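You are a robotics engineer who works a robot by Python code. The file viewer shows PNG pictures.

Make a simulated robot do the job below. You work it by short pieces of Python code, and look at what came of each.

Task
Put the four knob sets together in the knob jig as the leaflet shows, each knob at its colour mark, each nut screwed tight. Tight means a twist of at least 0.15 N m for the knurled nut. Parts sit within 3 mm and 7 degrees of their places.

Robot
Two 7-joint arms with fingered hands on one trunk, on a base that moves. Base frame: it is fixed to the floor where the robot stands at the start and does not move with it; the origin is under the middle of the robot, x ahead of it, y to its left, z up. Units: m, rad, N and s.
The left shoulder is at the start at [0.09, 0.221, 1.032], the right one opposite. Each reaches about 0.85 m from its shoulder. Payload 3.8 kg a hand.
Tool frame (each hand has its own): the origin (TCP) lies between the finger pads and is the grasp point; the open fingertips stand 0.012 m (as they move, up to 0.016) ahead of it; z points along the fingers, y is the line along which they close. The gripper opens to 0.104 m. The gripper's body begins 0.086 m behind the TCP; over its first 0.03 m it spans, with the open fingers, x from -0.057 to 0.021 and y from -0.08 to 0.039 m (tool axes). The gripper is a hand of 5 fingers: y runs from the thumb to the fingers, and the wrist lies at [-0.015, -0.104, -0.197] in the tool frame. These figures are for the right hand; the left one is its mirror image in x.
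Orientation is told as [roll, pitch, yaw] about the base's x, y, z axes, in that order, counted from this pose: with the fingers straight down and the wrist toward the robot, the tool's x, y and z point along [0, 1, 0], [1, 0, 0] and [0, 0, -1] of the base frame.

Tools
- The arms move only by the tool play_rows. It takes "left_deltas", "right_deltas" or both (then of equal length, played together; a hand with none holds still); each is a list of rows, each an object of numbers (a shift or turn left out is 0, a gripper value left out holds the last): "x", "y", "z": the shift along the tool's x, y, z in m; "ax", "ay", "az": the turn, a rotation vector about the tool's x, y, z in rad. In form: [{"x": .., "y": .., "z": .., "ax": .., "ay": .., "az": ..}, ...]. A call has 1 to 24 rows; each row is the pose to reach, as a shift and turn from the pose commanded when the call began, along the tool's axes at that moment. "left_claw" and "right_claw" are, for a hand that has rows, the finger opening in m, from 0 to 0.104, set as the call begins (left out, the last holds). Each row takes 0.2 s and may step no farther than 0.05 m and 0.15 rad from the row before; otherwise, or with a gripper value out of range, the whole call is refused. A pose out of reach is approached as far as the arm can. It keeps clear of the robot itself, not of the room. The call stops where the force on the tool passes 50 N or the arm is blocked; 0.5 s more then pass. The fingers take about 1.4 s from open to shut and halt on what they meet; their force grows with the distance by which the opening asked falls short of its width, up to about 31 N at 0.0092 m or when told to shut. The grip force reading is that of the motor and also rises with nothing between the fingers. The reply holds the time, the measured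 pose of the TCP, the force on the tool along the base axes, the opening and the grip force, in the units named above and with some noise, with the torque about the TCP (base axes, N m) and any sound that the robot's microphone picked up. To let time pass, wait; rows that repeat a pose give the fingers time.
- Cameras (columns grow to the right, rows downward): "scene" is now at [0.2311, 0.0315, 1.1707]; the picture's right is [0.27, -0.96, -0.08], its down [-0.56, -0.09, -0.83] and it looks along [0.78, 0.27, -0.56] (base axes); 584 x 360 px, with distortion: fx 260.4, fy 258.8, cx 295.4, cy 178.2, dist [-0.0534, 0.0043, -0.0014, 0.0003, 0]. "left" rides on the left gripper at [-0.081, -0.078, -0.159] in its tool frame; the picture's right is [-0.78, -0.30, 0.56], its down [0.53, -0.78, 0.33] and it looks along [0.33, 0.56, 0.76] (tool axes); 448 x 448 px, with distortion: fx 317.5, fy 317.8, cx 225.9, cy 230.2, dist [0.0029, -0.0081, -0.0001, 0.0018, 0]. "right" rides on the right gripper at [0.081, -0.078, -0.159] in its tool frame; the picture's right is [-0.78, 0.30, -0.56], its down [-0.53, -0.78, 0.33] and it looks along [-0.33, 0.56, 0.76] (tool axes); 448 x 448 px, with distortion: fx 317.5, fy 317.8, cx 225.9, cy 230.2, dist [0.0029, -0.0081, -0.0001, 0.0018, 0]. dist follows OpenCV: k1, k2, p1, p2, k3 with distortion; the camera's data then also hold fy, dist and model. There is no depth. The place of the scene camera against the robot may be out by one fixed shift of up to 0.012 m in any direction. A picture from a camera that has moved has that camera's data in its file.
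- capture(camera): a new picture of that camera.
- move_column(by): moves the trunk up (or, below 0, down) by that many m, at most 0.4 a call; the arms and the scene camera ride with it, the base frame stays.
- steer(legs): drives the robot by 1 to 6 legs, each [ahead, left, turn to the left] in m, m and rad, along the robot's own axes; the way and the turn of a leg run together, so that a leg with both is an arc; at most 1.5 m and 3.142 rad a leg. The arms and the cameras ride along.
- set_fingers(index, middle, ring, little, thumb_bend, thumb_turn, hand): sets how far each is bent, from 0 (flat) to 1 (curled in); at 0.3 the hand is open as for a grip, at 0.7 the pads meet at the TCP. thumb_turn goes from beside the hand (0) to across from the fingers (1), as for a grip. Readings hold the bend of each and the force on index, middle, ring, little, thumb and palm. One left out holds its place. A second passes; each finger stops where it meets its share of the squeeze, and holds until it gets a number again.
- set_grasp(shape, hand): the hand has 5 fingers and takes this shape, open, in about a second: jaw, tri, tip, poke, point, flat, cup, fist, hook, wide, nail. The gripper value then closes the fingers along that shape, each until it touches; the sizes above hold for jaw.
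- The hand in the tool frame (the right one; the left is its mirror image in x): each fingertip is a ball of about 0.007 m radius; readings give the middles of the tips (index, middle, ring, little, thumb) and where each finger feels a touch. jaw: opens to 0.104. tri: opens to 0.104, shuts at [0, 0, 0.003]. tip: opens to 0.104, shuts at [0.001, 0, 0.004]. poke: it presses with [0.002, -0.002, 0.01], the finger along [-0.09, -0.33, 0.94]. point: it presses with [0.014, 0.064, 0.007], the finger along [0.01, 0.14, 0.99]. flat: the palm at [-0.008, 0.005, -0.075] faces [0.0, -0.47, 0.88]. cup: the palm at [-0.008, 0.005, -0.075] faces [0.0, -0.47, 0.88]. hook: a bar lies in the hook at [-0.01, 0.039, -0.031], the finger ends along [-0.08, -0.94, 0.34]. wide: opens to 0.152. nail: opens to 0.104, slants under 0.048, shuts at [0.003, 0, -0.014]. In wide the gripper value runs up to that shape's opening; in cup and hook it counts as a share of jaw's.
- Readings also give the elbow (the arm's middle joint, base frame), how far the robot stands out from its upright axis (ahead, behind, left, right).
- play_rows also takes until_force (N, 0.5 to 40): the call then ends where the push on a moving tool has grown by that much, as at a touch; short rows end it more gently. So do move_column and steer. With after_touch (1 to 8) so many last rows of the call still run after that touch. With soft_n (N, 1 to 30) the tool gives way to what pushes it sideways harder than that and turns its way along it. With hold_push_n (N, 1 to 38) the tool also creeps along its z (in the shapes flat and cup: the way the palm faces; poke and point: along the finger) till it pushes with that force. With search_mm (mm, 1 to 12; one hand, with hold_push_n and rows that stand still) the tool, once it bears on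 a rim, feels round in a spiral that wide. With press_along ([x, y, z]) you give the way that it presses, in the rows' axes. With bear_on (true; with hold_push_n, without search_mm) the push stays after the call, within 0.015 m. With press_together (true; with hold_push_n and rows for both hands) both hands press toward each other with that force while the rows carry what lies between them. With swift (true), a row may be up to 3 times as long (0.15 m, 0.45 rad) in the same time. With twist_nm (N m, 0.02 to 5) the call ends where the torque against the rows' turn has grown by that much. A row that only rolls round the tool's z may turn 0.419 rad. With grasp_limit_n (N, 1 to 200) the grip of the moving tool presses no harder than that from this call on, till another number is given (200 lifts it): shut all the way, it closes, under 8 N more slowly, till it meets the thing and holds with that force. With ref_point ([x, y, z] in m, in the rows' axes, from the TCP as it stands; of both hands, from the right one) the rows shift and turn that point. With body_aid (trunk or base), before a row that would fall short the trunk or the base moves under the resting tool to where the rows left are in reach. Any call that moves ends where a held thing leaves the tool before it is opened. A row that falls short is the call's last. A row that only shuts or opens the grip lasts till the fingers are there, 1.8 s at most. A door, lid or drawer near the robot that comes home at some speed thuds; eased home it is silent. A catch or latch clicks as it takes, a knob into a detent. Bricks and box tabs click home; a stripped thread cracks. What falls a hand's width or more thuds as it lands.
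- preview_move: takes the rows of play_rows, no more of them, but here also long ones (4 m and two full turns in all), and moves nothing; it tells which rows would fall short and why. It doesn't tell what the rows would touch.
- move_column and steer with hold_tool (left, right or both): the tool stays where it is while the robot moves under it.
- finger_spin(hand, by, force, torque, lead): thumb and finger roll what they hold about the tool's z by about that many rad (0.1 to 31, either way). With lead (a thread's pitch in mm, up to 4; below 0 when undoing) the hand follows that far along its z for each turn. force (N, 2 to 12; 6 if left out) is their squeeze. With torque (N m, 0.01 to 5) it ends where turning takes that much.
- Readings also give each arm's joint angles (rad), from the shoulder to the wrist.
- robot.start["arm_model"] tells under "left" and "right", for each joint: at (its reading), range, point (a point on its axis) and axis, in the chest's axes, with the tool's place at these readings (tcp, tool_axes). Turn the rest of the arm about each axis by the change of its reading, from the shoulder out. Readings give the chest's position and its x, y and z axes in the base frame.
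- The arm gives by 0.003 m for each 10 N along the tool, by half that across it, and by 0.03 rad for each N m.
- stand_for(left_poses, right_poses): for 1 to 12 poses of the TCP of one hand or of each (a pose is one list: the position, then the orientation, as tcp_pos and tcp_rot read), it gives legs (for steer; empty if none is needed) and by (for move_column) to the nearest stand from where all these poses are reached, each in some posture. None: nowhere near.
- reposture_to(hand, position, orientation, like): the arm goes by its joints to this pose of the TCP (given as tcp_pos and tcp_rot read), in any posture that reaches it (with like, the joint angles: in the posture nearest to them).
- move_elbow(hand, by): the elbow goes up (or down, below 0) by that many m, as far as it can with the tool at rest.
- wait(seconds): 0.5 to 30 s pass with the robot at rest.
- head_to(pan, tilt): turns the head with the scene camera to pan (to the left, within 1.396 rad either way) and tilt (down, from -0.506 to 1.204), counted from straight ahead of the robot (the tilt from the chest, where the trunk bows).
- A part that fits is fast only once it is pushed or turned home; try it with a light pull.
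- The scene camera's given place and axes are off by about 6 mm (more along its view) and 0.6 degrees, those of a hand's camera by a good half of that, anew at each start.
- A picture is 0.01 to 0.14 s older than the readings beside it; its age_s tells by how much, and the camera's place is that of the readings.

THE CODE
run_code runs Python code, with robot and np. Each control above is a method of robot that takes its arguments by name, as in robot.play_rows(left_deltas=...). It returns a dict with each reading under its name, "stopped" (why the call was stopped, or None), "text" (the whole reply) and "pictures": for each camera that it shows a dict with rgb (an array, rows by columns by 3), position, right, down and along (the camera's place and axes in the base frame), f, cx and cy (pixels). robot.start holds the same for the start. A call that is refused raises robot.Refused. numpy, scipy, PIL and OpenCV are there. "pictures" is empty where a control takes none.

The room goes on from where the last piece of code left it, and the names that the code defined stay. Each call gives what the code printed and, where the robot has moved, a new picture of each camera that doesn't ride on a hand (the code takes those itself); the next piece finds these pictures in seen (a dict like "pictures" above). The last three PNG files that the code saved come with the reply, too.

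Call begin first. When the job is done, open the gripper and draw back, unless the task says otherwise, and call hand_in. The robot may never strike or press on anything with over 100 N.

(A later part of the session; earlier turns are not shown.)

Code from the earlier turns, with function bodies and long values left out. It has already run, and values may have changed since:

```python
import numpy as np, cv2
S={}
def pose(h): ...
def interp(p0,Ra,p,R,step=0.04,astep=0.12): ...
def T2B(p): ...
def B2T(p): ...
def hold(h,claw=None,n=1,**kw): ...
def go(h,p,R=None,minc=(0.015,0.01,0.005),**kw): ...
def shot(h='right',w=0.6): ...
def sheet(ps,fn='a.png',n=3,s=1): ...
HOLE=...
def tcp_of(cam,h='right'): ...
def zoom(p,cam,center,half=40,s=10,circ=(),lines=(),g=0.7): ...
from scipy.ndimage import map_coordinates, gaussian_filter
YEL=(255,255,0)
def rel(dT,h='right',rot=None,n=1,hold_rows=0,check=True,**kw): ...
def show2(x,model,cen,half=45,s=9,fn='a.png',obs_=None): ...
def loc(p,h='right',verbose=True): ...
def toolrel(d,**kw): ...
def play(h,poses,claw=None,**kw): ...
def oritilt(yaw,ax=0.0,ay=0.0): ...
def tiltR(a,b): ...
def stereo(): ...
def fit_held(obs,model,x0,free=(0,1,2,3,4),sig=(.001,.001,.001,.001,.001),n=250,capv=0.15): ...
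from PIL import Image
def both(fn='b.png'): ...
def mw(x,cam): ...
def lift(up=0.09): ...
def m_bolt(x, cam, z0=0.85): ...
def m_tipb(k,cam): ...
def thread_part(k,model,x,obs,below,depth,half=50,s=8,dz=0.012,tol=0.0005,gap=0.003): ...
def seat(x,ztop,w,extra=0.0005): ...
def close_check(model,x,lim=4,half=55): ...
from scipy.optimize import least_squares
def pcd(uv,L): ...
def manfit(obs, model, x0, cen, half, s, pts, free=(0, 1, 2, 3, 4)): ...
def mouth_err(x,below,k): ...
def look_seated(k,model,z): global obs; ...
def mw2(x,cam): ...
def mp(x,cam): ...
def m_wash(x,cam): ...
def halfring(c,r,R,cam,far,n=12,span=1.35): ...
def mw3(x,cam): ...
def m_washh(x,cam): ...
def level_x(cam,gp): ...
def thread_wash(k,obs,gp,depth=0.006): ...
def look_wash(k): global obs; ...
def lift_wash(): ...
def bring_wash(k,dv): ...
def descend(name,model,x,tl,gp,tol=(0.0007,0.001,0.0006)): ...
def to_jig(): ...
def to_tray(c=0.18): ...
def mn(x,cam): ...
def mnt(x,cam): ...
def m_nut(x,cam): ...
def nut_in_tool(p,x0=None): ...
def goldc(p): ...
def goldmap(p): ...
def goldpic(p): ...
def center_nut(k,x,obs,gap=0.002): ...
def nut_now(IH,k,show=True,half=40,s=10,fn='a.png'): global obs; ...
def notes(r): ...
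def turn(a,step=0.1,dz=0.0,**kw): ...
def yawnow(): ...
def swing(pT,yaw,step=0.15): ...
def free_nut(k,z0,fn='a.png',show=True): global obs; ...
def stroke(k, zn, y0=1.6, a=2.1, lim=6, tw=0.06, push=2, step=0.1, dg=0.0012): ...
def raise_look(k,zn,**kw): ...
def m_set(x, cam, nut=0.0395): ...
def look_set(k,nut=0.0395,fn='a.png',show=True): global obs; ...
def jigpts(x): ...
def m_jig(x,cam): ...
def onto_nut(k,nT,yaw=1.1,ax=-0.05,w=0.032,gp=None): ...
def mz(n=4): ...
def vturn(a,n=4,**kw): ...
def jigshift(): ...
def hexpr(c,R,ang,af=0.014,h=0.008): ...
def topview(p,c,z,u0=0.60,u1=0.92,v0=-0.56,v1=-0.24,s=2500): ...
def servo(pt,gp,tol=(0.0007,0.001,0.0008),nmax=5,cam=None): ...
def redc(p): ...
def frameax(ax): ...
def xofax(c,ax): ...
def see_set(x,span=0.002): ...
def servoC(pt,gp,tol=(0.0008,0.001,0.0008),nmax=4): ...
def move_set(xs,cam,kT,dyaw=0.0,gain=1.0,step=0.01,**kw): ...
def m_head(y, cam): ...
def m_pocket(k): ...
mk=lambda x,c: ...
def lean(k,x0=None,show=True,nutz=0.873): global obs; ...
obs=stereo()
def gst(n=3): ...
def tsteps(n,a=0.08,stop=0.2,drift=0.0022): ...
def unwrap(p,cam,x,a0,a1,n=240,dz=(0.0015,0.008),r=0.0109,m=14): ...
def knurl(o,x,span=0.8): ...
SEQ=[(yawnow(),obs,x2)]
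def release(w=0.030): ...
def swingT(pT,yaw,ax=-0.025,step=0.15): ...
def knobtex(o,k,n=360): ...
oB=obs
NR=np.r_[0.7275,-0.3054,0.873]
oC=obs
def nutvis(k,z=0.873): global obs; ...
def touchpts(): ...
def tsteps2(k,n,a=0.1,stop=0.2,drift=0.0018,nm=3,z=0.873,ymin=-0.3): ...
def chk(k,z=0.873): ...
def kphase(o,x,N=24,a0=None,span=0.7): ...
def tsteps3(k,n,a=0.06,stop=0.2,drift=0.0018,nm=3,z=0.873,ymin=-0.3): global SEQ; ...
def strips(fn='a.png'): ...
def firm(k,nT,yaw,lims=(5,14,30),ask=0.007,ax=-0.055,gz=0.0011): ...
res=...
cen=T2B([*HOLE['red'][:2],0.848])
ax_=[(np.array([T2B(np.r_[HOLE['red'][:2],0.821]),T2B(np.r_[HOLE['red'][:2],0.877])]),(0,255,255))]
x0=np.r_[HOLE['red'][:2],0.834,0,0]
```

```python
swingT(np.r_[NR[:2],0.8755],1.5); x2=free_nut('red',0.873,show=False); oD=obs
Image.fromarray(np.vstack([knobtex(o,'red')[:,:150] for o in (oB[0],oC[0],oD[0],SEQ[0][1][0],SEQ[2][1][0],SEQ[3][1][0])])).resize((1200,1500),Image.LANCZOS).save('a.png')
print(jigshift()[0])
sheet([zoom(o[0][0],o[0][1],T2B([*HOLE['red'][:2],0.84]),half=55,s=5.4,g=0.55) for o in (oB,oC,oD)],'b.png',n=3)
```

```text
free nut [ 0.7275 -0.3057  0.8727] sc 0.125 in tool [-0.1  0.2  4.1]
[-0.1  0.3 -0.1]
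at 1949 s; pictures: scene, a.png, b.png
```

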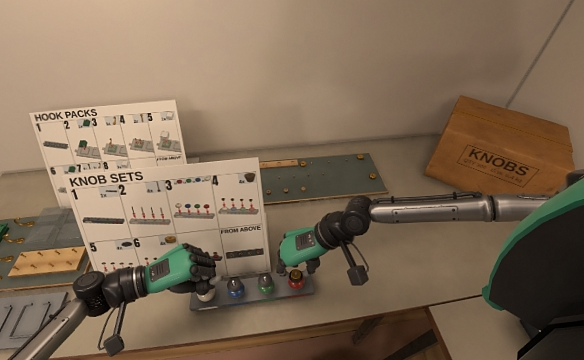

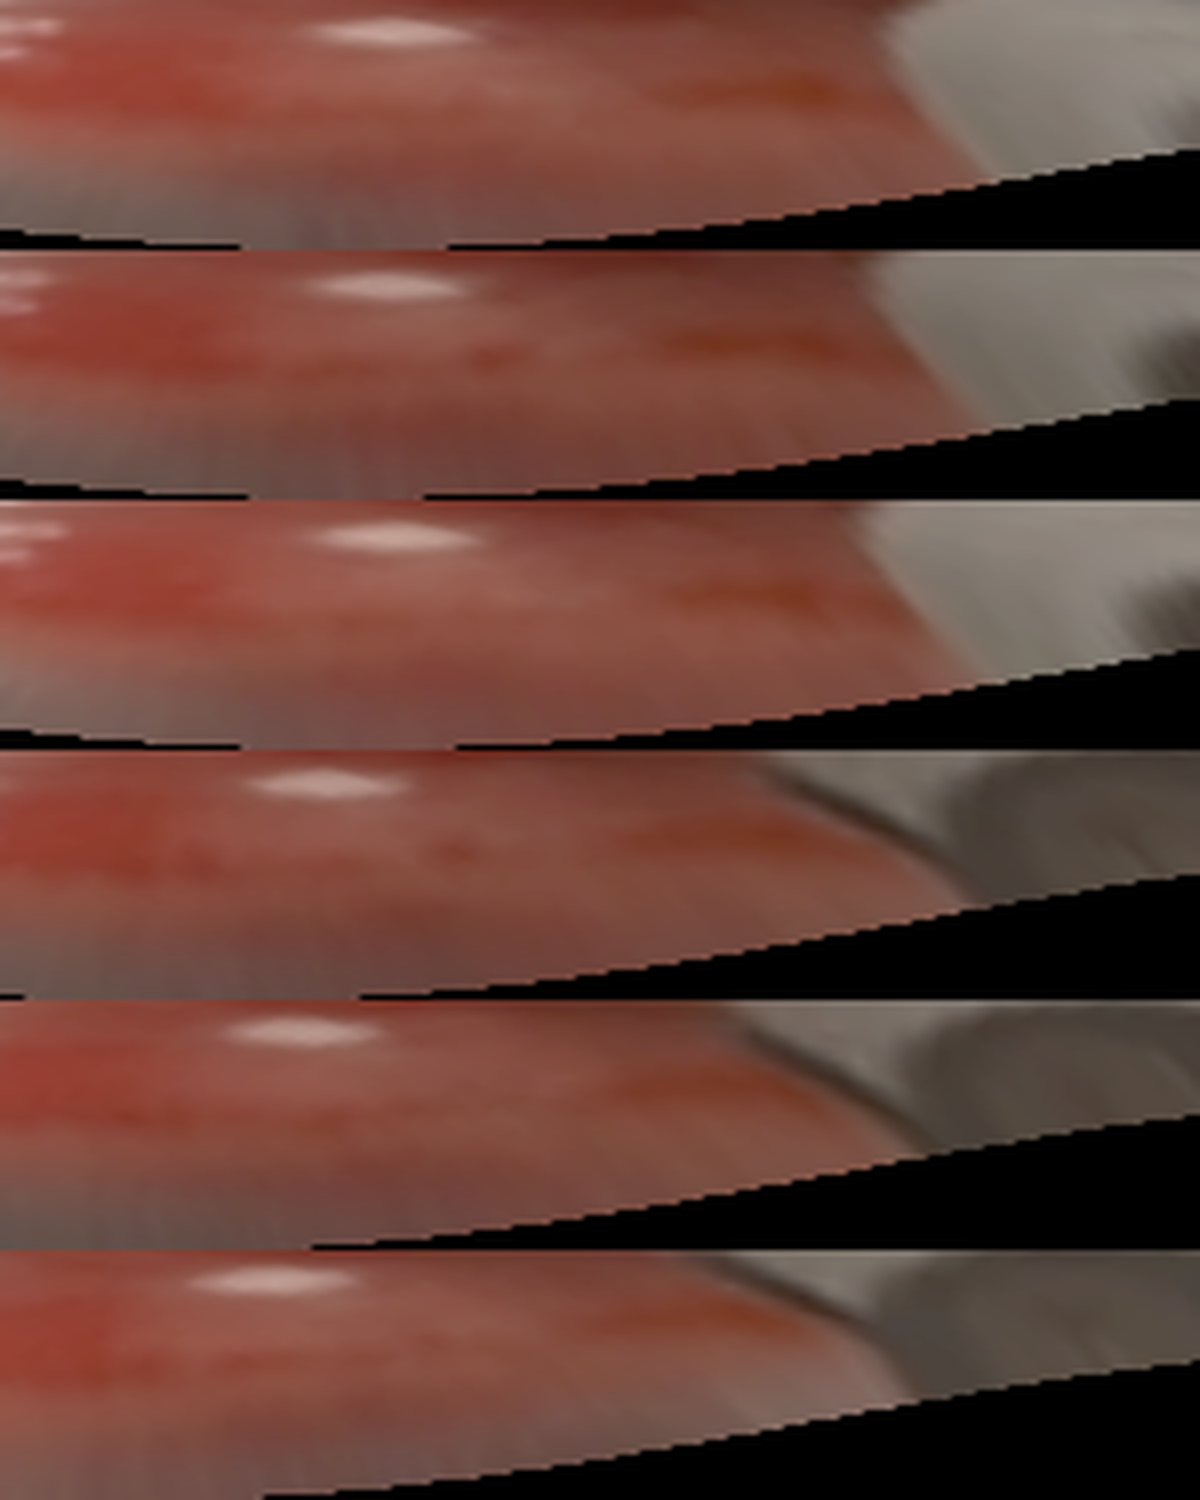

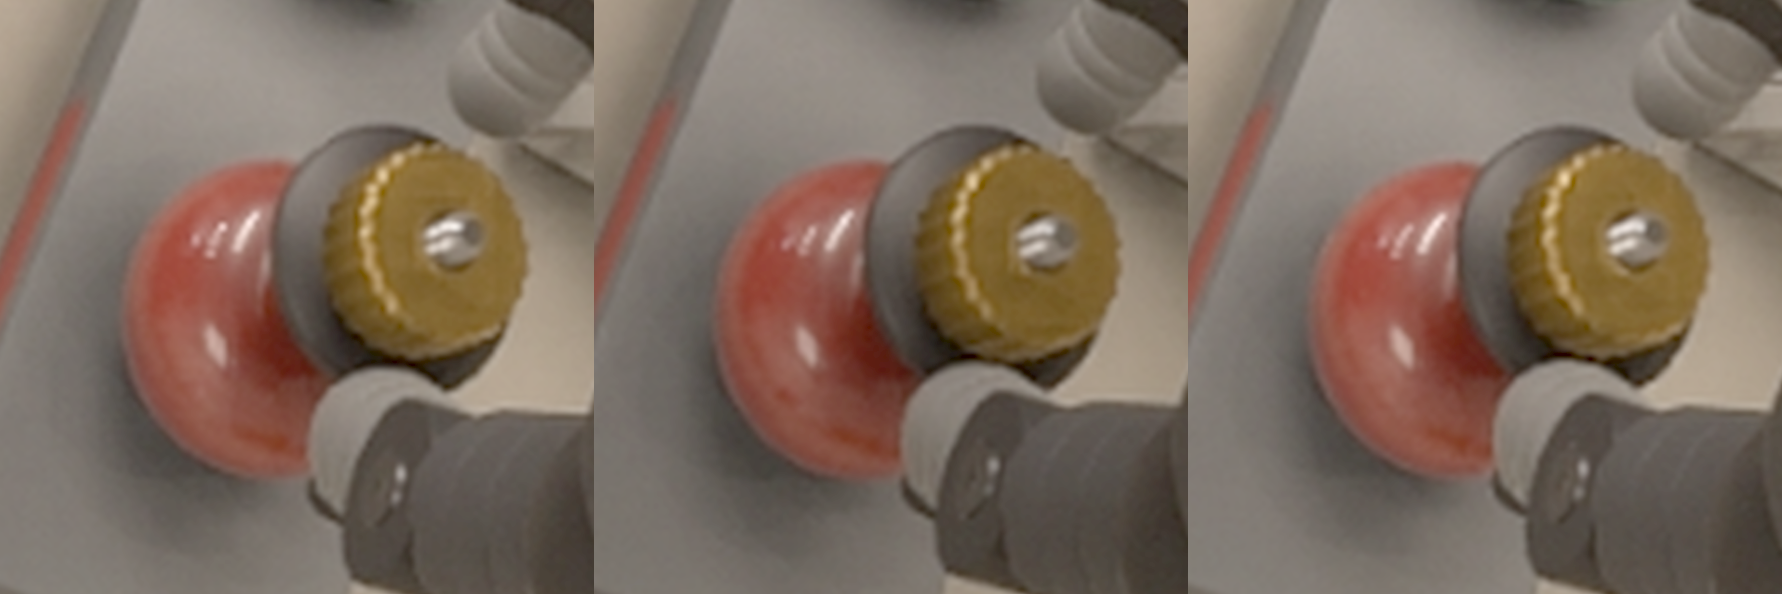

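```python
def strips(fn='a.png'):
    rows=[]
    for y,o,x,m in SEQ:
        rr=[]
        for j,(a0,a1) in enumerate(((y+np.pi/2+0.2,y+np.pi/2+1.6),(np.pi/2-0.2,np.pi/2+1.2))):
            A,I=unwrap(o[j][0],o[j][1],x,a0,a1,dz=(0.001,0.007)); I=I/gaussian_filter(I,(3,22))-1; rr.append(I)
        rows.append(np.hstack([rr[0],np.zeros((14,10)),rr[1]]))
    im=np.clip(128+np.vstack(rows)*700,0,255); Image.fromarray(im.astype(np.uint8)).resize((1470,50*len(rows))).save(fn)
if firm('red',NR,1.0,lims=(5,14,28),ask=0.008,ax=-0.045,gz=0.0014):
    rel([0,0,-0.0008],n=2); chk('red')
    res=tsteps3('red',18,a=0.04,stop=0.195,drift=0.002,nm=5); print(res)
    if res=='torque': print(mz(8))
    rel([0,0,0.0008],n=2); hold('right',0.030,n=1,grasp_limit_n=200); strips(); chk('red')
```

```text
nut - wanted, tool mm [-0.4 -0.1 -0.3] 2
yaw 1.003 M [0.02  0.035 0.   ] F [-0.1  0.1  0. ] w 0.0196 f 4.4 0.1 4.5 I [ 1.  14.6  3.7] T [  0.2 -17.    2.6]  [[0.0021, 0.0111, 0.0041], -, -, -, [-0.0005, -0.011, 0.0028]]
    nut in tool [ 0.  -0.4  1.2] off [0.2 0.1] 0.8731 0.098
yaw 1.003 M [-0.01   0.    -0.005] F [ 0.  -0.1 -0. ] w 0.018 f 12.8 0.0 12.9 I [ 0.5 14.8  4.3] T [  0.7 -15.9   2.7]  [[0.0012, 0.0094, 0.0031], -, -, -, [-0.0001, -0.0113, 0.0032]]
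    nut in tool [-0.1 -0.2  1.3] off [0.5 0.2] 0.8729 0.094
yaw 1.003 M [-0.015  0.005  0.005] F [-0.3  0.2  0.1] w 0.0144 f 21.5 0.1 21.3 I [ 1.1 14.9  3.2] T [ -0.1 -14.5   2.7]  [[0.0011, 0.011, 0.0045], -, -, -, [-0.0018, -0.0108, 0.0031]]
    nut in tool [0.1 0.1 1.6] off [0.5 0.6] 0.8729 0.087
yaw 1.003 M [ 0.02  -0.015 -0.005] F [-0.1  0.2  0.3] w 0.0145 f 21.0 0.1 20.9 I [ 0.4 14.7  4.8] T [ -0.2 -15.3   1.5]  [[0.0007, 0.0107, 0.0038], -, -, -, [-0.0002, -0.0095, 0.0026]]
    nut in tool [-0.1  0.7  1.2] off [1.  0.8] 0.8731 0.094
yaw 0.96 Mz 0.002 Mxy [ 0.002 -0.004] F [0.  0.1 0.6] f 19.7 19.8 nut [0.1 0.4 1.2] 0.8732 tx 0.4 -0.2 tz [4.1, 2.6] ph 0.070 2.9  
yaw 0.91 Mz 0.008 Mxy [ 0.02  -0.012] F [-0.2 -0.   1.1] f 20.2 19.7 nut [-0.4  0.5  1.3] 0.8732 tx 0.4 -0.2 tz [4.2, 3.0] ph 0.053 3.6  
yaw 0.88 Mz -0.004 Mxy [ 0.022 -0.014] F [0.1 0.2 1.2] f 22.2 21.8 nut [0.  0.5 1.2] 0.873 tx -0.3 1.5 tz [4.3, 2.8] ph 0.030 3.4  
yaw 0.84 Mz 0.008 Mxy [ 0.006 -0.008] F [ 0.1 -0.1  0.8] f 22.2 21.9 nut [-0.1 -0.1  1.3] 0.8729 tx -0.3 1.4 tz [4.0, 2.5] ph -0.019 3.5  
yaw 0.80 Mz 0.016 Mxy [-0.01  -0.012] F [-0.1 -0.1  0.9] f 21.8 21.7 nut [-0.6 -0.3  1.4] 0.8729 tx -0.3 0.5 tz [3.6, 2.6] ph -0.065 3.1  
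yaw 0.76 Mz 0.036 Mxy [ 0.008 -0.018] F [-0.2 -0.   0.9] f 21.8 21.6 nut [0.2 0.2 1.4] 0.873 tx -0.1 0.0 tz [4.4, 3.2] ph -0.083 3.0  
yaw 0.72 Mz 0.062 Mxy [ 0.02  -0.014] F [-0.2 -0.2  0.8] f 21.3 21.1 nut [-0.2  0.5  1.2] 0.8731 tx -0.1 -0.2 tz [3.7, 3.5] ph -0.075 2.8  
yaw 0.68 Mz 0.056 Mxy [ 0.014 -0.008] F [-0.5 -0.2  0.7] f 21.1 21.4 nut [-0.8  0.2  1.2] 0.8729 tx -0.1 0.4 tz [4.2, 2.8] ph -0.093 2.9  
yaw 0.64 Mz 0.088 Mxy [ 0.01  -0.016] F [ 0.2 -0.5  0.9] f 21.5 21.6 nut [ 0.  -0.1  1.3] 0.8729 tx 0.8 0.2 tz [3.8, 2.7] ph 0.122 2.0  
yaw 0.60 Mz 0.118 Mxy [-0.004 -0.016] F [ 0.2 -0.7  0.8] f 21.5 21.4 nut [-0.   0.1  1.3] 0.873 tx 0.0 2.5 tz [5.1, 2.9] ph 0.090 1.8  
yaw 0.57 Mz 0.136 Mxy [ 0.006 -0.008] F [-0.4 -0.6  0.6] f 21.5 21.7 nut [-0.5 -0.1  1.2] 0.8731 tx 0.0 1.3 tz [4.2, 3.1] ph 0.083 2.1  
yaw 0.52 Mz 0.108 Mxy [ 0.012 -0.016] F [-0.7  0.4  0.6] f 21.9 22.1 nut [-1.  -0.1  1.3] 0.8729 tx 0.0 0.0 tz [4.5, 3.0] ph 0.067 1.9  
yaw 0.48 Mz 0.134 Mxy [0.012 0.   ] F [-1.1 -0.2  0.8] f 22.2 22.7 nut [-1.3  0.   1.3] 0.8729 tx 0.0 0.2 tz [4.4, 3.5] ph 0.062 2.1  
yaw 0.44 Mz 0.140 Mxy [-0.002  0.006] F [-0.3 -0.4  0.8] f 20.9 21.2 nut [-0.2  0.2  1.3] 0.8729 tx 1.7 0.9 tz [3.4, 3.0] ph 0.069 1.9  
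yaw 0.40 Mz 0.148 Mxy [ 0.014 -0.014] F [ 0.3 -1.1  0.9] f 21.8 22.5 nut [0.1 0.8 1.1] 0.873 tx 0.5 2.7 tz [3.8, 3.0] ph -0.012 1.1  
yaw 0.36 Mz 0.148 Mxy [0.01  0.014] F [-0.4 -1.1  0.8] f 20.4 21.3 nut [-0.9  0.5  1. ] 0.8731 tx 0.3 1.3 tz [4.2, 3.2] ph -0.025 1.7  
yaw 0.32 Mz 0.140 Mxy [-0.004  0.018] F [-1.4  0.7  0.5] f 21.4 22.3 nut [-1.   0.6  0.8] 0.8731 tx -0.3 0.0 tz [4.5, 2.7] ph 0.003 1.4  
yaw 0.28 Mz 0.150 Mxy [-0.014  0.002] F [-1.4  0.3  0.5] f 21.7 22.6 nut [-1.   0.6  1.2] 0.873 tx 0.3 0.0 tz [4.2, 2.8] ph -0.002 0.9  
n
yaw 0.279 M [ 0.02  0.   -0.01] F [-0.3 -0.   0.2] w 0.0302 f 0.0 0.1 0.0 I [ 0.4 22.2  3.9] T [ -0.5 -22.6   3. ] 
    nut in tool [-0.4 -1.3  1.5] off [ 0.1 -0.2] 0.8728 0.139
at 2035 s; pictures: scene, a.png
```

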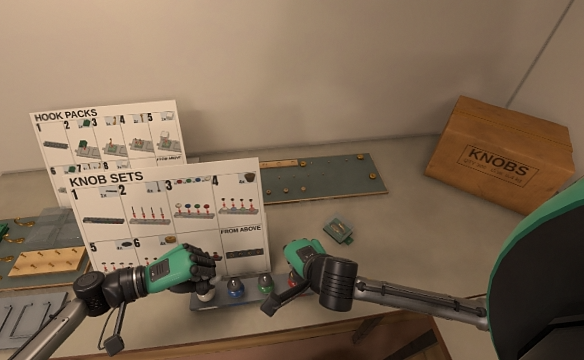

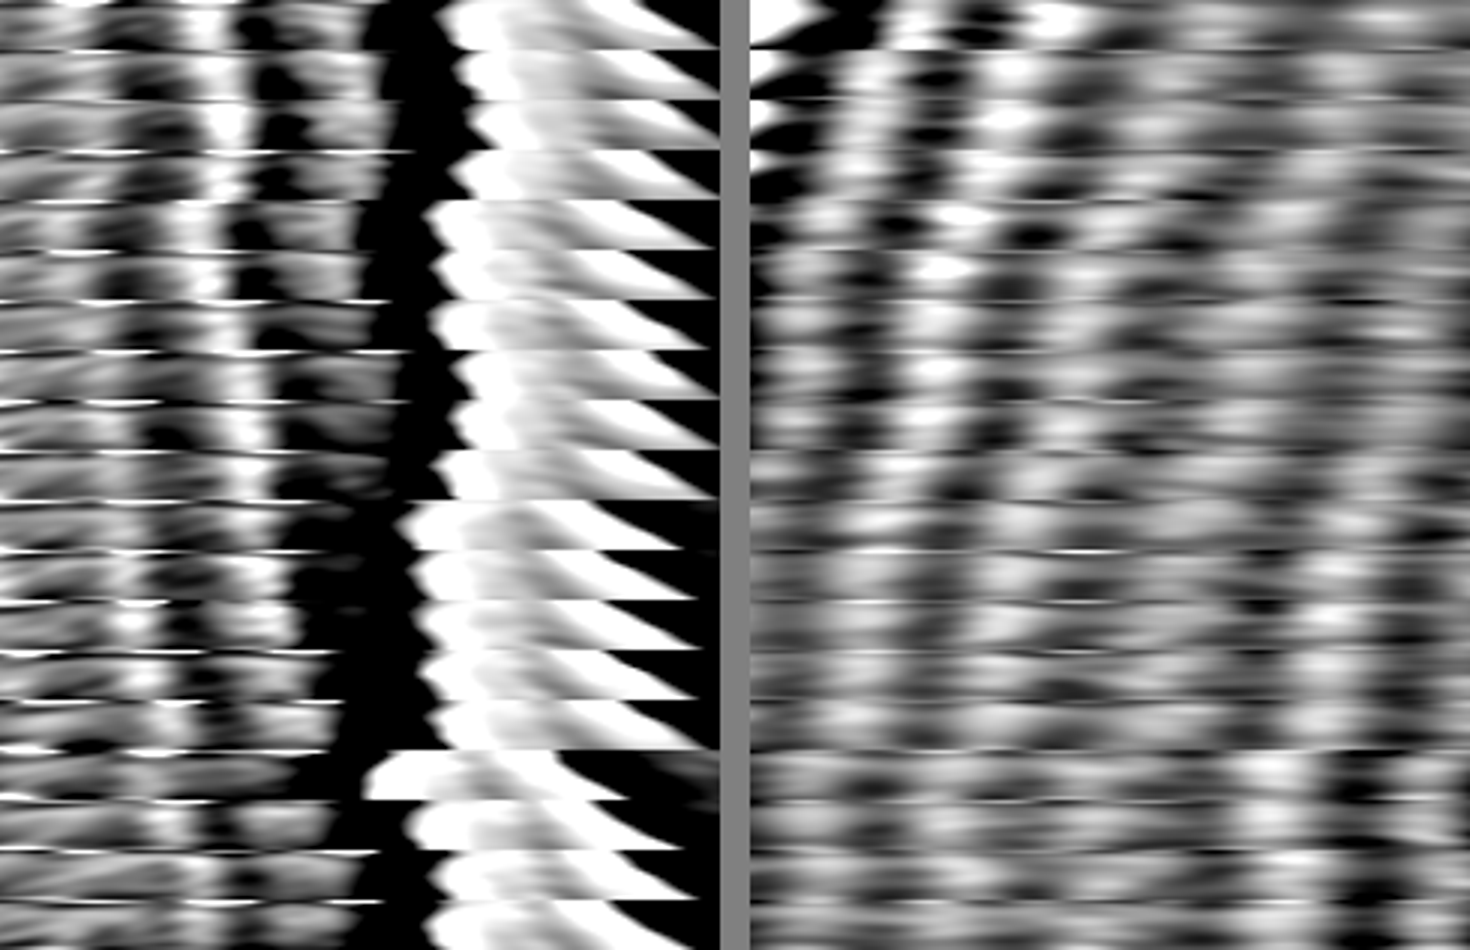

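```python
if firm('red',NR,1.0,lims=(5,14,30),ask=0.0065,ax=-0.045,gz=0.0014):
    rel([0,0,-0.0012],n=2); chk('red')
    res=tsteps3('red',18,a=0.06,stop=0.195,drift=0.002,nm=3); print(res)
    if res=='torque': print(mz(8))
    rel([0,0,0.0008],n=2); hold('right',0.030,n=1,grasp_limit_n=200); strips(); chk('red')
```

```text
nut - wanted, tool mm [ 0.1  0.3 -0.3] 5
yaw 1.003 M [-0.005 -0.005 -0.005] F [-0.1 -0.3  0.4] w 0.0193 f 3.7 0.0 3.8 I [ 1.2 16.4  4.6] T [ -0.3 -16.9   2.9]  [[-0.0002, 0.0113, 0.0036], -, -, -, [0.0014, -0.011, 0.0031]]
    nut in tool [ 0.4 -0.2  2. ] off [-0.  0.] 0.8729 0.101
yaw 1.003 M [-0.01   0.005  0.035] F [-0.2 -0.   0.3] w 0.0172 f 13.1 0.1 13.4 I [ 0.3 16.   3.5] T [ -0.1 -16.    3. ]  [[0.0003, 0.0111, 0.0037], -, -, -, [0.0011, -0.0112, 0.0029]]
    nut in tool [ 0.3 -0.1  1.7] off [-0.  -0.1] 0.8731 0.095
yaw 1.003 M [0.015 0.02  0.015] F [-0.5 -1.   0.1] w 0.0147 f 26.7 0.0 27.4 I [ 0.3 14.6  4.2] T [ -0.1 -14.9   1.8]  [[0.0009, 0.0115, 0.0041], -, -, -, [0.001, -0.0097, 0.0029]]
    nut in tool [0.2 0.6 1.8] off [0.4 0.4] 0.873 0.095
yaw 1.006 M [-0.01  0.02  0.05] F [ 0.  -0.7  2.5] w 0.0146 f 26.2 0.1 26.9 I [ 0.8 15.3  3.8] T [  0.9 -15.1   2.4]  [[-0.0002, 0.0111, 0.004], -, -, -, [0.001, -0.0099, 0.0034]]
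    nut in tool [0.7 0.9 1.6] off [0.4 0.9] 0.873 0.093
yaw 0.95 Mz 0.067 Mxy [0.02  0.003] F [ 0.5 -0.8  3.8] f 26.8 27.2 nut [0.4 0.5 1.5] 0.8729 tx 0.8 -0.4 tz [4.5, 2.5] ph -0.026 4.0  
yaw 0.89 Mz 0.133 Mxy [-0.027  0.003] F [ 0.1 -1.6  2.4] f 25.9 27.4 nut [0.5 0.5 1.7] 0.8729 tx 0.8 -0.3 tz [3.8, 3.6] ph -0.060 3.1  
yaw 0.83 Mz 0.187 Mxy [-0.013 -0.003] F [-0.2 -2.1  2.7] f 26.9 29.0 nut [0.6 0.2 1.3] 0.8731 tx 0.2 1.9 tz [2.7, 2.7] ph 0.114 3.4  
yaw 0.77 Mz 0.190 Mxy [-0.02 -0.01] F [-0.2 -1.8  2.8] f 27.1 28.7 nut [ 0.2 -0.1  1.3] 0.8729 tx 0.2 1.9 tz [4.4, 3.5] ph 0.072 2.7  
yaw 0.71 Mz 0.183 Mxy [-0.007 -0.003] F [-0.8 -1.5  3.2] f 27.5 28.7 nut [-0.2 -0.1  1.5] 0.8728 tx 1.4 -0.3 tz [4.4, 3.0] ph 0.067 2.0  
yaw 0.65 Mz -0.007 Mxy [-0.007  0.02 ] F [-1.4  1.   2. ] f 0.0 0.0 nut [ 0.4 -0.2  5.2] 0.8692 tx 3.0 13.1 tz [None, None] ph 0.005 1.5  
weak
  > stopped in row 2 (right hand): the held thing left the tool; the commanded pose is now the measured one
yaw 0.645 M [-0.01  -0.015  0.01 ] F [-0.2 -0.1 -0.3] w 0.0299 f 0.0 0.0 0.0 I [ 0.5 21.4  3.9] T [  0.9 -23.8   3. ] 
    nut in tool [-6.3  1.   1.4] off [ 4.1 -3.3] 0.8729 0.088
at 2075 s; pictures: scene, a.png
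```

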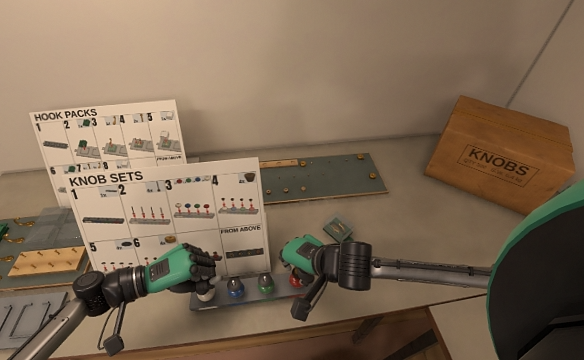

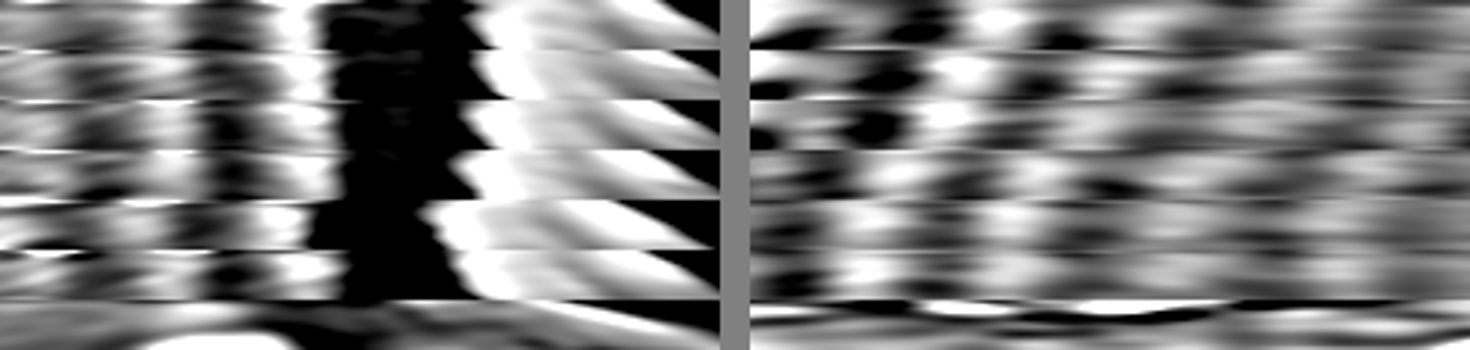

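```python
obs=stereo(); both('b.png'); gst(1)
cen=T2B([*HOLE['red'][:2],0.848])
sheet([zoom(p,c,cen,half=75,s=6,lines=ax_) for p,c,m in obs],'a.png',n=2)
sheet([zoom(o[j][0],o[j][1],cen,half=(75,45)[j],s=(4,6.667)[j],lines=ax_) for j in (0,1) for y,o,x,m in SEQ[-3:]],'c.png',n=3)
```

```text
yaw 0.645 M [ 0.01 -0.01  0.02] F [ 0.1 -0.1 -0.1] w 0.0299 f 0.0 0.0 0.0 I [ 0.5 21.4  3.9] T [  0.9 -23.8   3. ]
at 2076 s; pictures: scene, b.png, a.png, c.png
```

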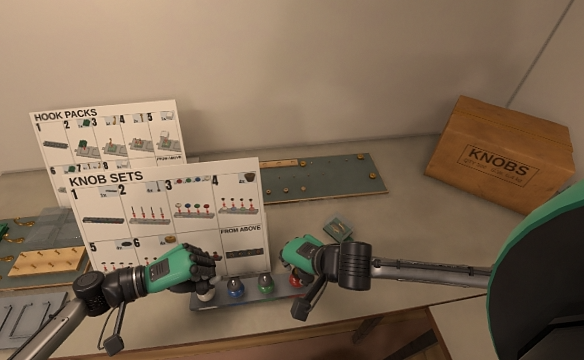

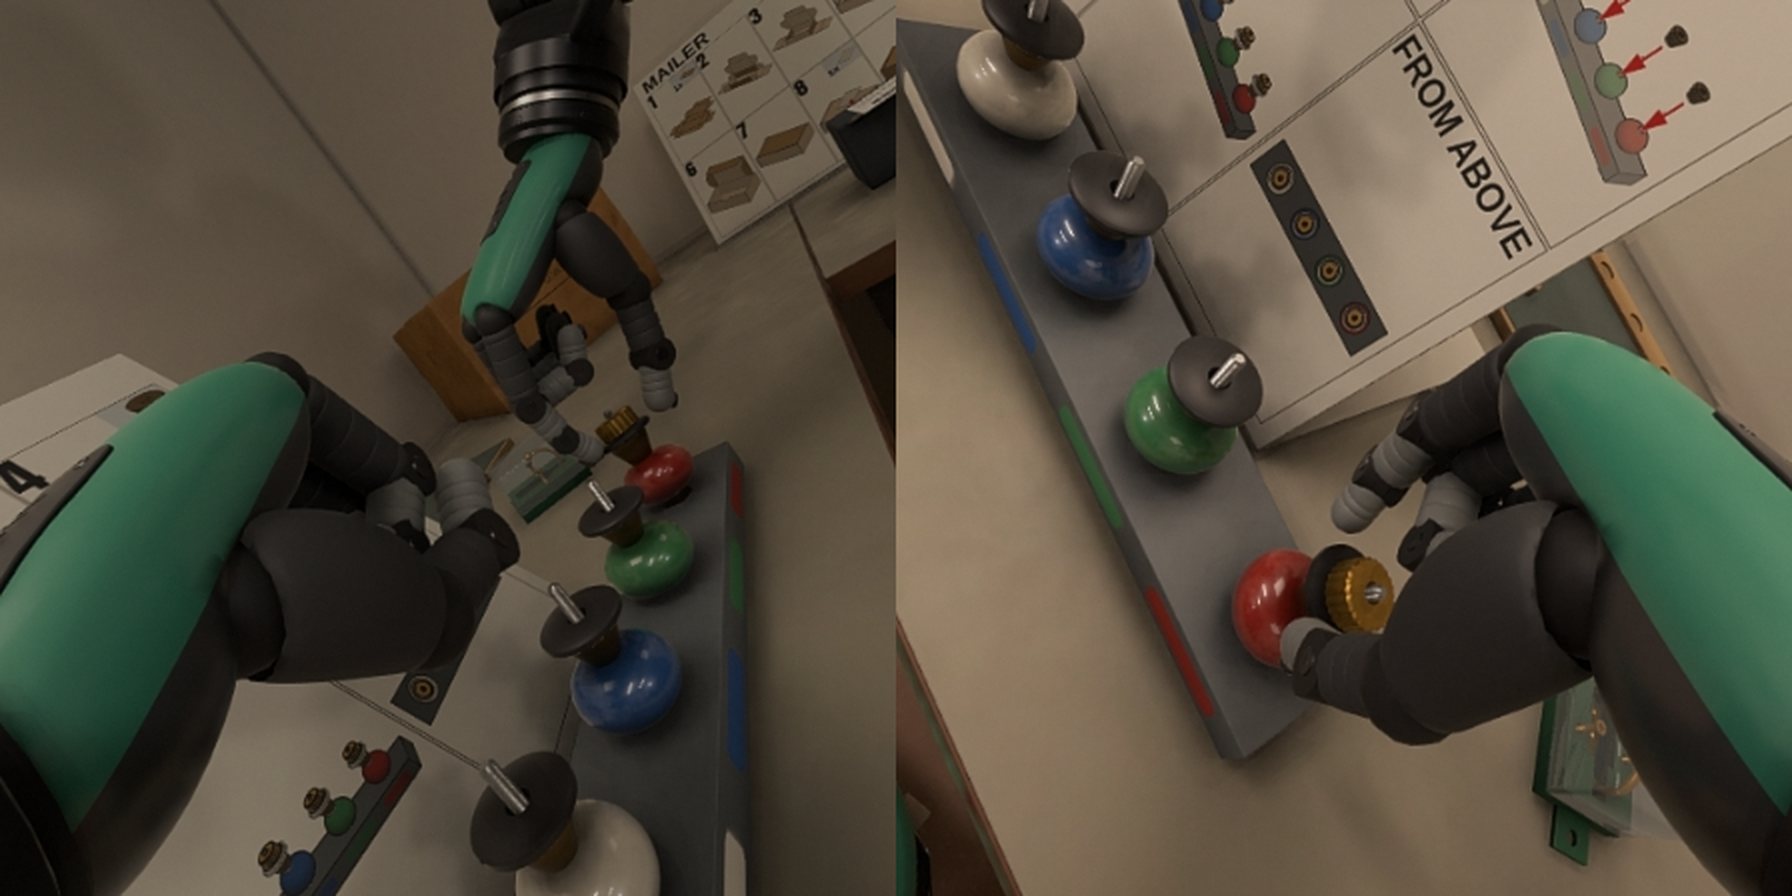

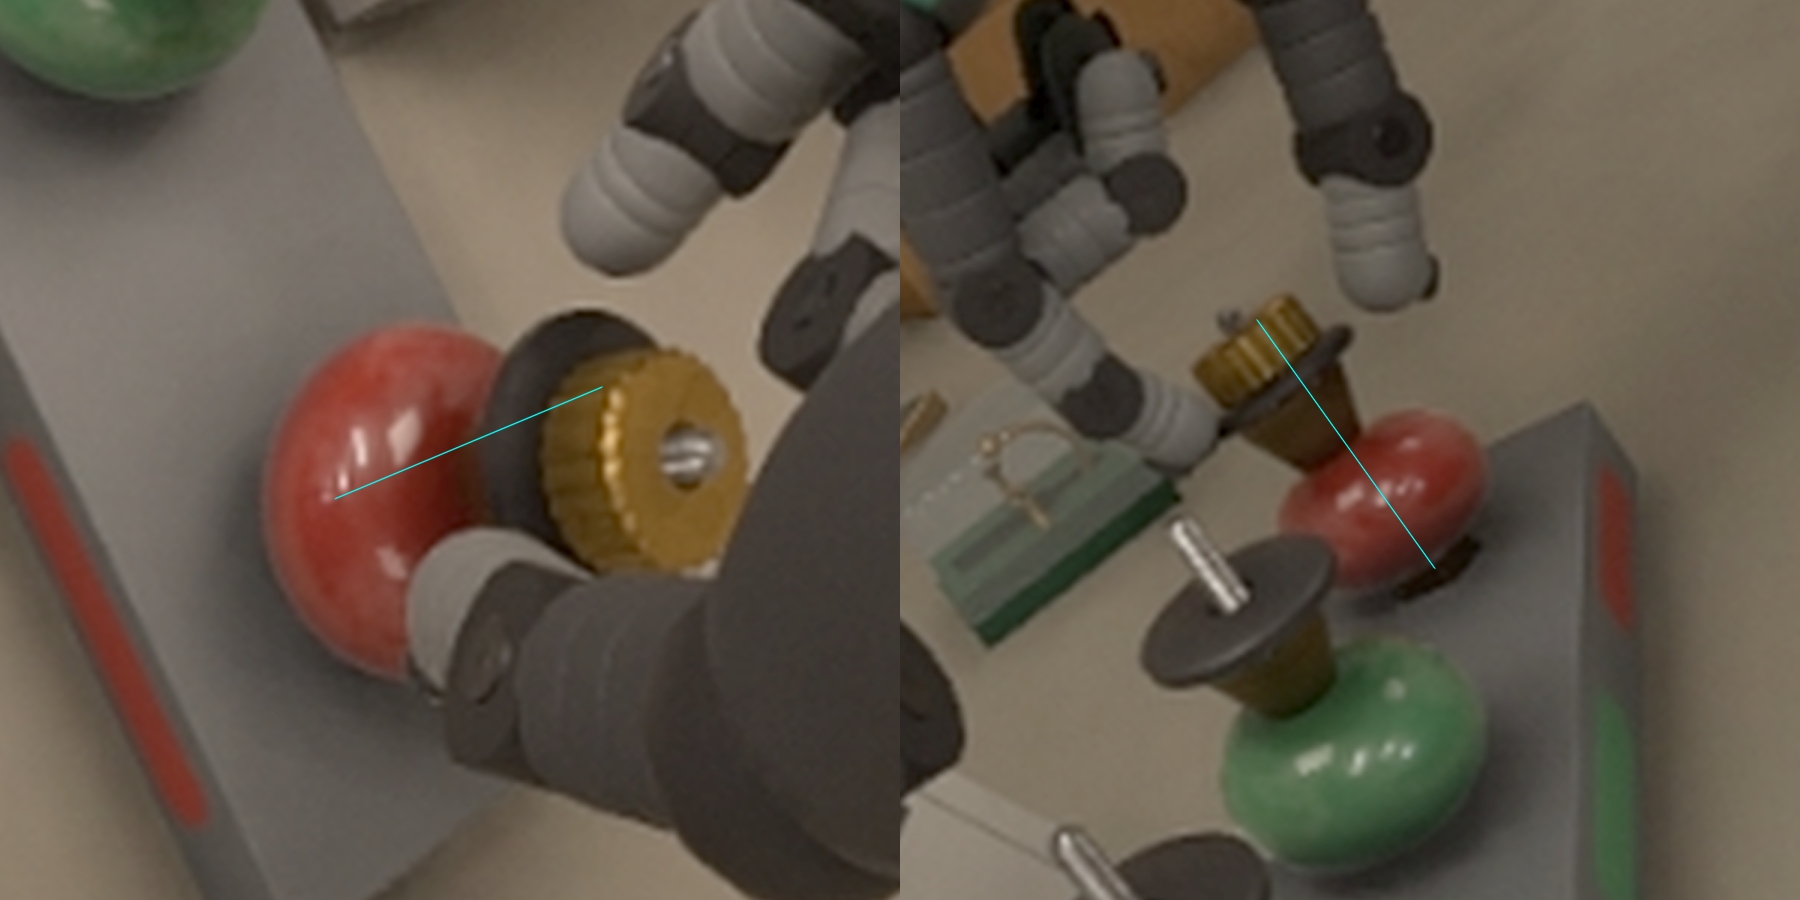

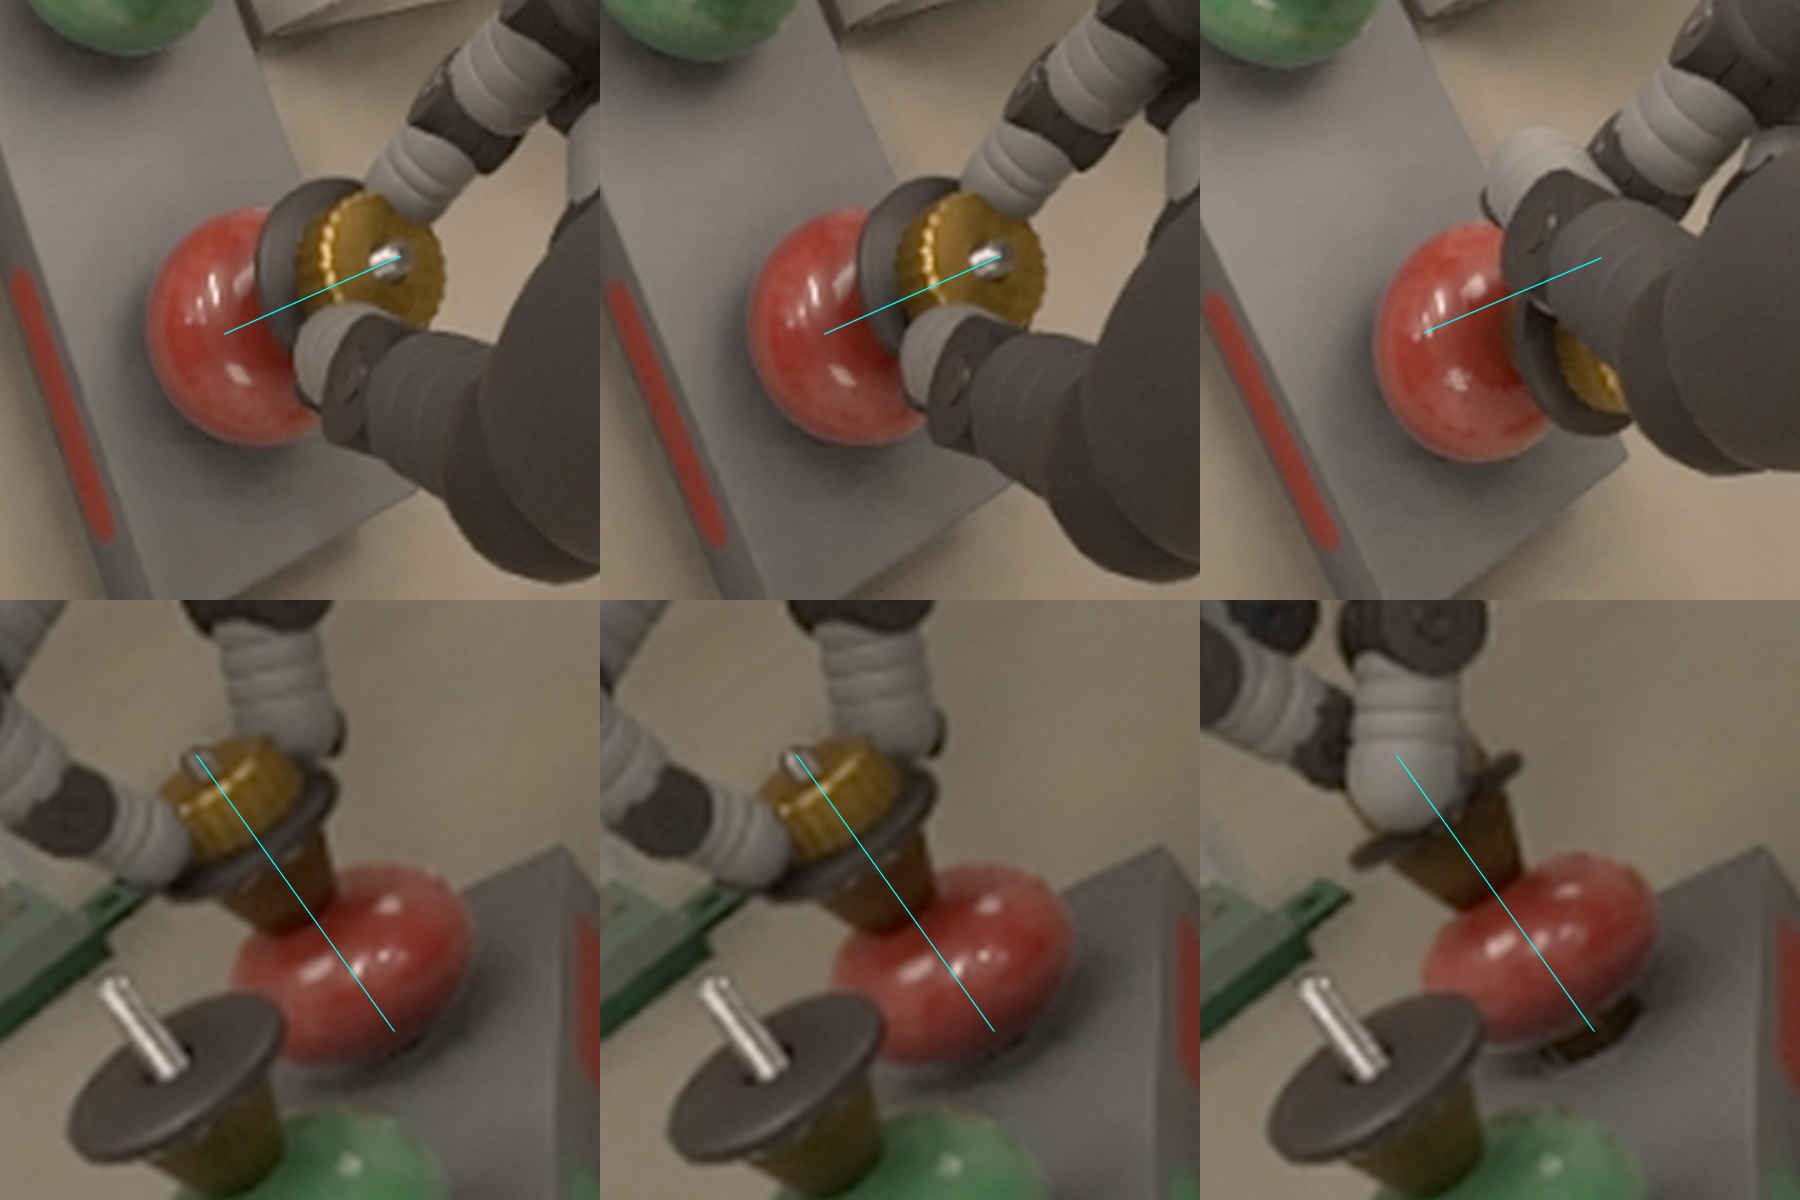

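```python
rel([0,0,0.016],n=4); rel([0.005,-0.008,0],n=2)
obs=stereo()
best=[]
for ang in (0.2,0.27):
    d=np.array([0.6,-0.8])*np.sin(ang)
    # find tilt parameters that give this axis
    f_=lambda t:B2T(tiltR(t[0],t[1])[:,2])[:2]-d
    t=least_squares(f_,[0,0]).x
    x0=np.r_[HOLE['red'][:2]+d*0.017,0.835,t/12]
    best.append(fit_held(obs,lambda x,c:m_set(x,c),x0,sig=(.001,.001,.001,.003,.003),n=250,capv=0.2))
xs,sc=max(best,key=lambda b:b[1]); axv=B2T(tiltR(xs[3]*12,xs[4]*12)[:,2]); nt=xs[:3]+axv*0.0395
xn,scn=fit_held(obs,m_nut,np.r_[nt,xs[3:]],free=(0,1,2),sig=(.0007,.0007,.0007),n=100,capv=0.2)
print(xs,sc,axv,np.degrees(np.arccos(axv[2])),xn[:3],scn,(xn[:2]-HOLE['red'][:2])*1000)
show2(xs,m_set,T2B(xs[:3])+[0,0,0.02],half=55,s=8)
```

```text
[ 0.7302 -0.3096  0.8346  0.0115  0.0099] 0.11385878119766406 [ 0.1179 -0.1367  0.9836] 10.400032612218709 [ 0.7345 -0.3153  0.874 ] 0.1217595583544743 [ 7.2783 -9.8992]
at 2079 s; pictures: scene, a.png
```

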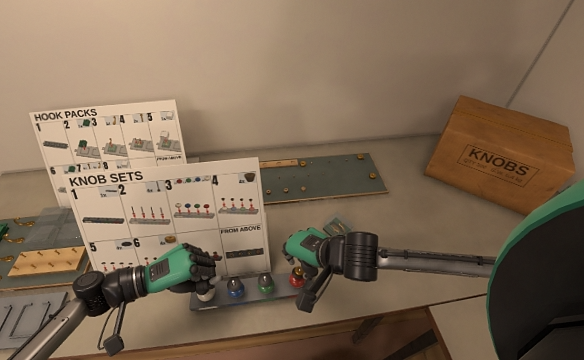

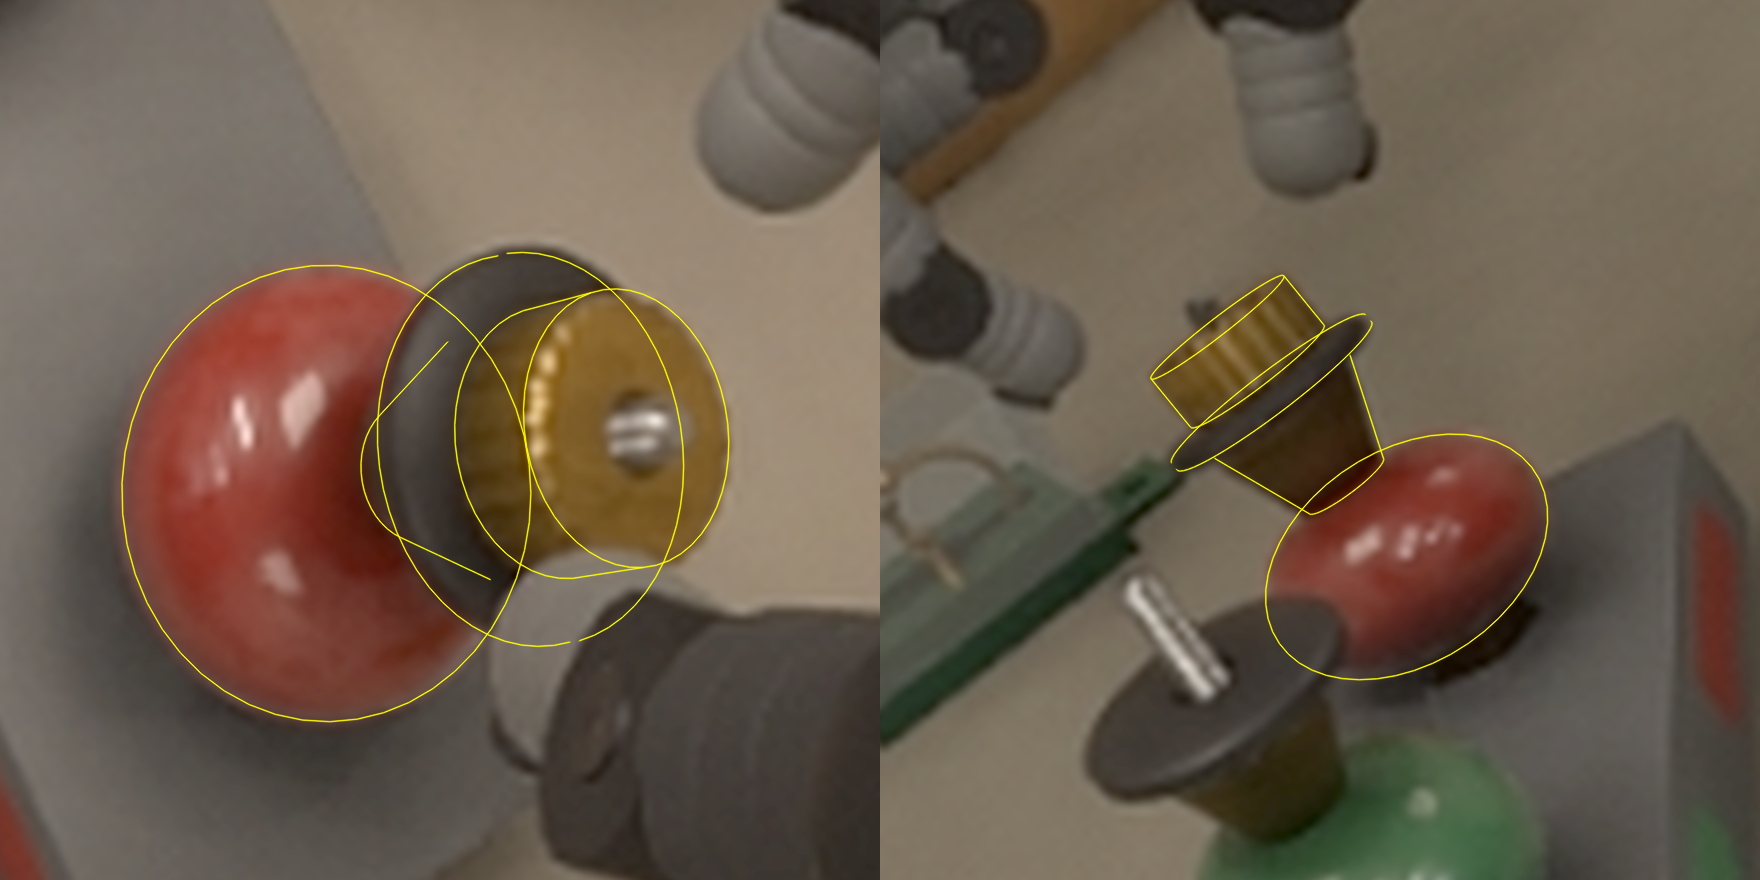

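```python
def onto_R(nT,R,gp):
    nt=T2B(nT); go('right',nt-R[:,2]*0.016-R@gp,R,step=0.005)
    for i in range(6):
        p=shot(w=0.5); c=loc(p,verbose=False); t,Rr=tcp_of(c); e=Rr.T@(nt-t)-gp
        if (np.abs(e)<[0.0006,0.0007,0.0005]).all() or i==5: break
        r=toolrel(e*(1 if np.linalg.norm(e)>0.003 else 0.7),n=6 if np.linalg.norm(e)>0.003 else 2,until_force=3)
        if r['stopped']: raise Exception('touch')
    print('nut - wanted, tool mm',np.round(e*1000,1),i)
Rl=oritilt(0.64,-0.04,0.19); print(B2T(Rl[:,2]))
onto_R(xn[:3],Rl,np.array([0,-0.0004,0.0018]))
hold('right',0.014,n=3,grasp_limit_n=5); gst(2)
p0,Ra=pose('right'); d=T2B(NR-xn[:3]); Ru=oritilt(0.64,-0.04,0)
r=play('right',interp(p0,Ra,p0+d*0.5+[0,0,0.0003],oritilt(0.64,-0.04,0.095),step=0.0015),until_force=2.5); print(r['stopped']); gst(2)
xn2,xk=lean('red',np.r_[(NR+xn[:3])/2,xn[3:]/2])
```

```text
[-0.0809  0.1752 -0.9812]
nut - wanted, tool mm [-0.3  0.5 -0.4] 1
yaw 0.636 M [ 0.015  0.025 -0.01 ] F [-0.2 -0.4 -0.2] w 0.018 f 4.6 0.1 4.4 I [ 0.3 14.8  4.1] T [  0.3 -15.4   2.7]  [[0.0015, 0.0109, 0.0045], -, -, -, [0.0004, -0.0097, 0.0029]]
None
yaw 0.642 M [-0.015  0.01  -0.015] F [-0.2  0.3  0.5] w 0.018 f 4.7 0.0 4.7 I [ 0.3 14.8  4.1] T [  0.3 -15.4   2.7]  [[0.0002, 0.0105, 0.0036], -, -, -, [-0.0004, -0.0107, 0.0032]]
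red nut [ 0.7312 -0.3097  0.8737] 0.11 nut-hole [ 3.9 -4.3] knob-hole [ 1.6 -2.7 13.1] 0.091 lean deg 4.2
at 2087 s; pictures: scene, a.png
```

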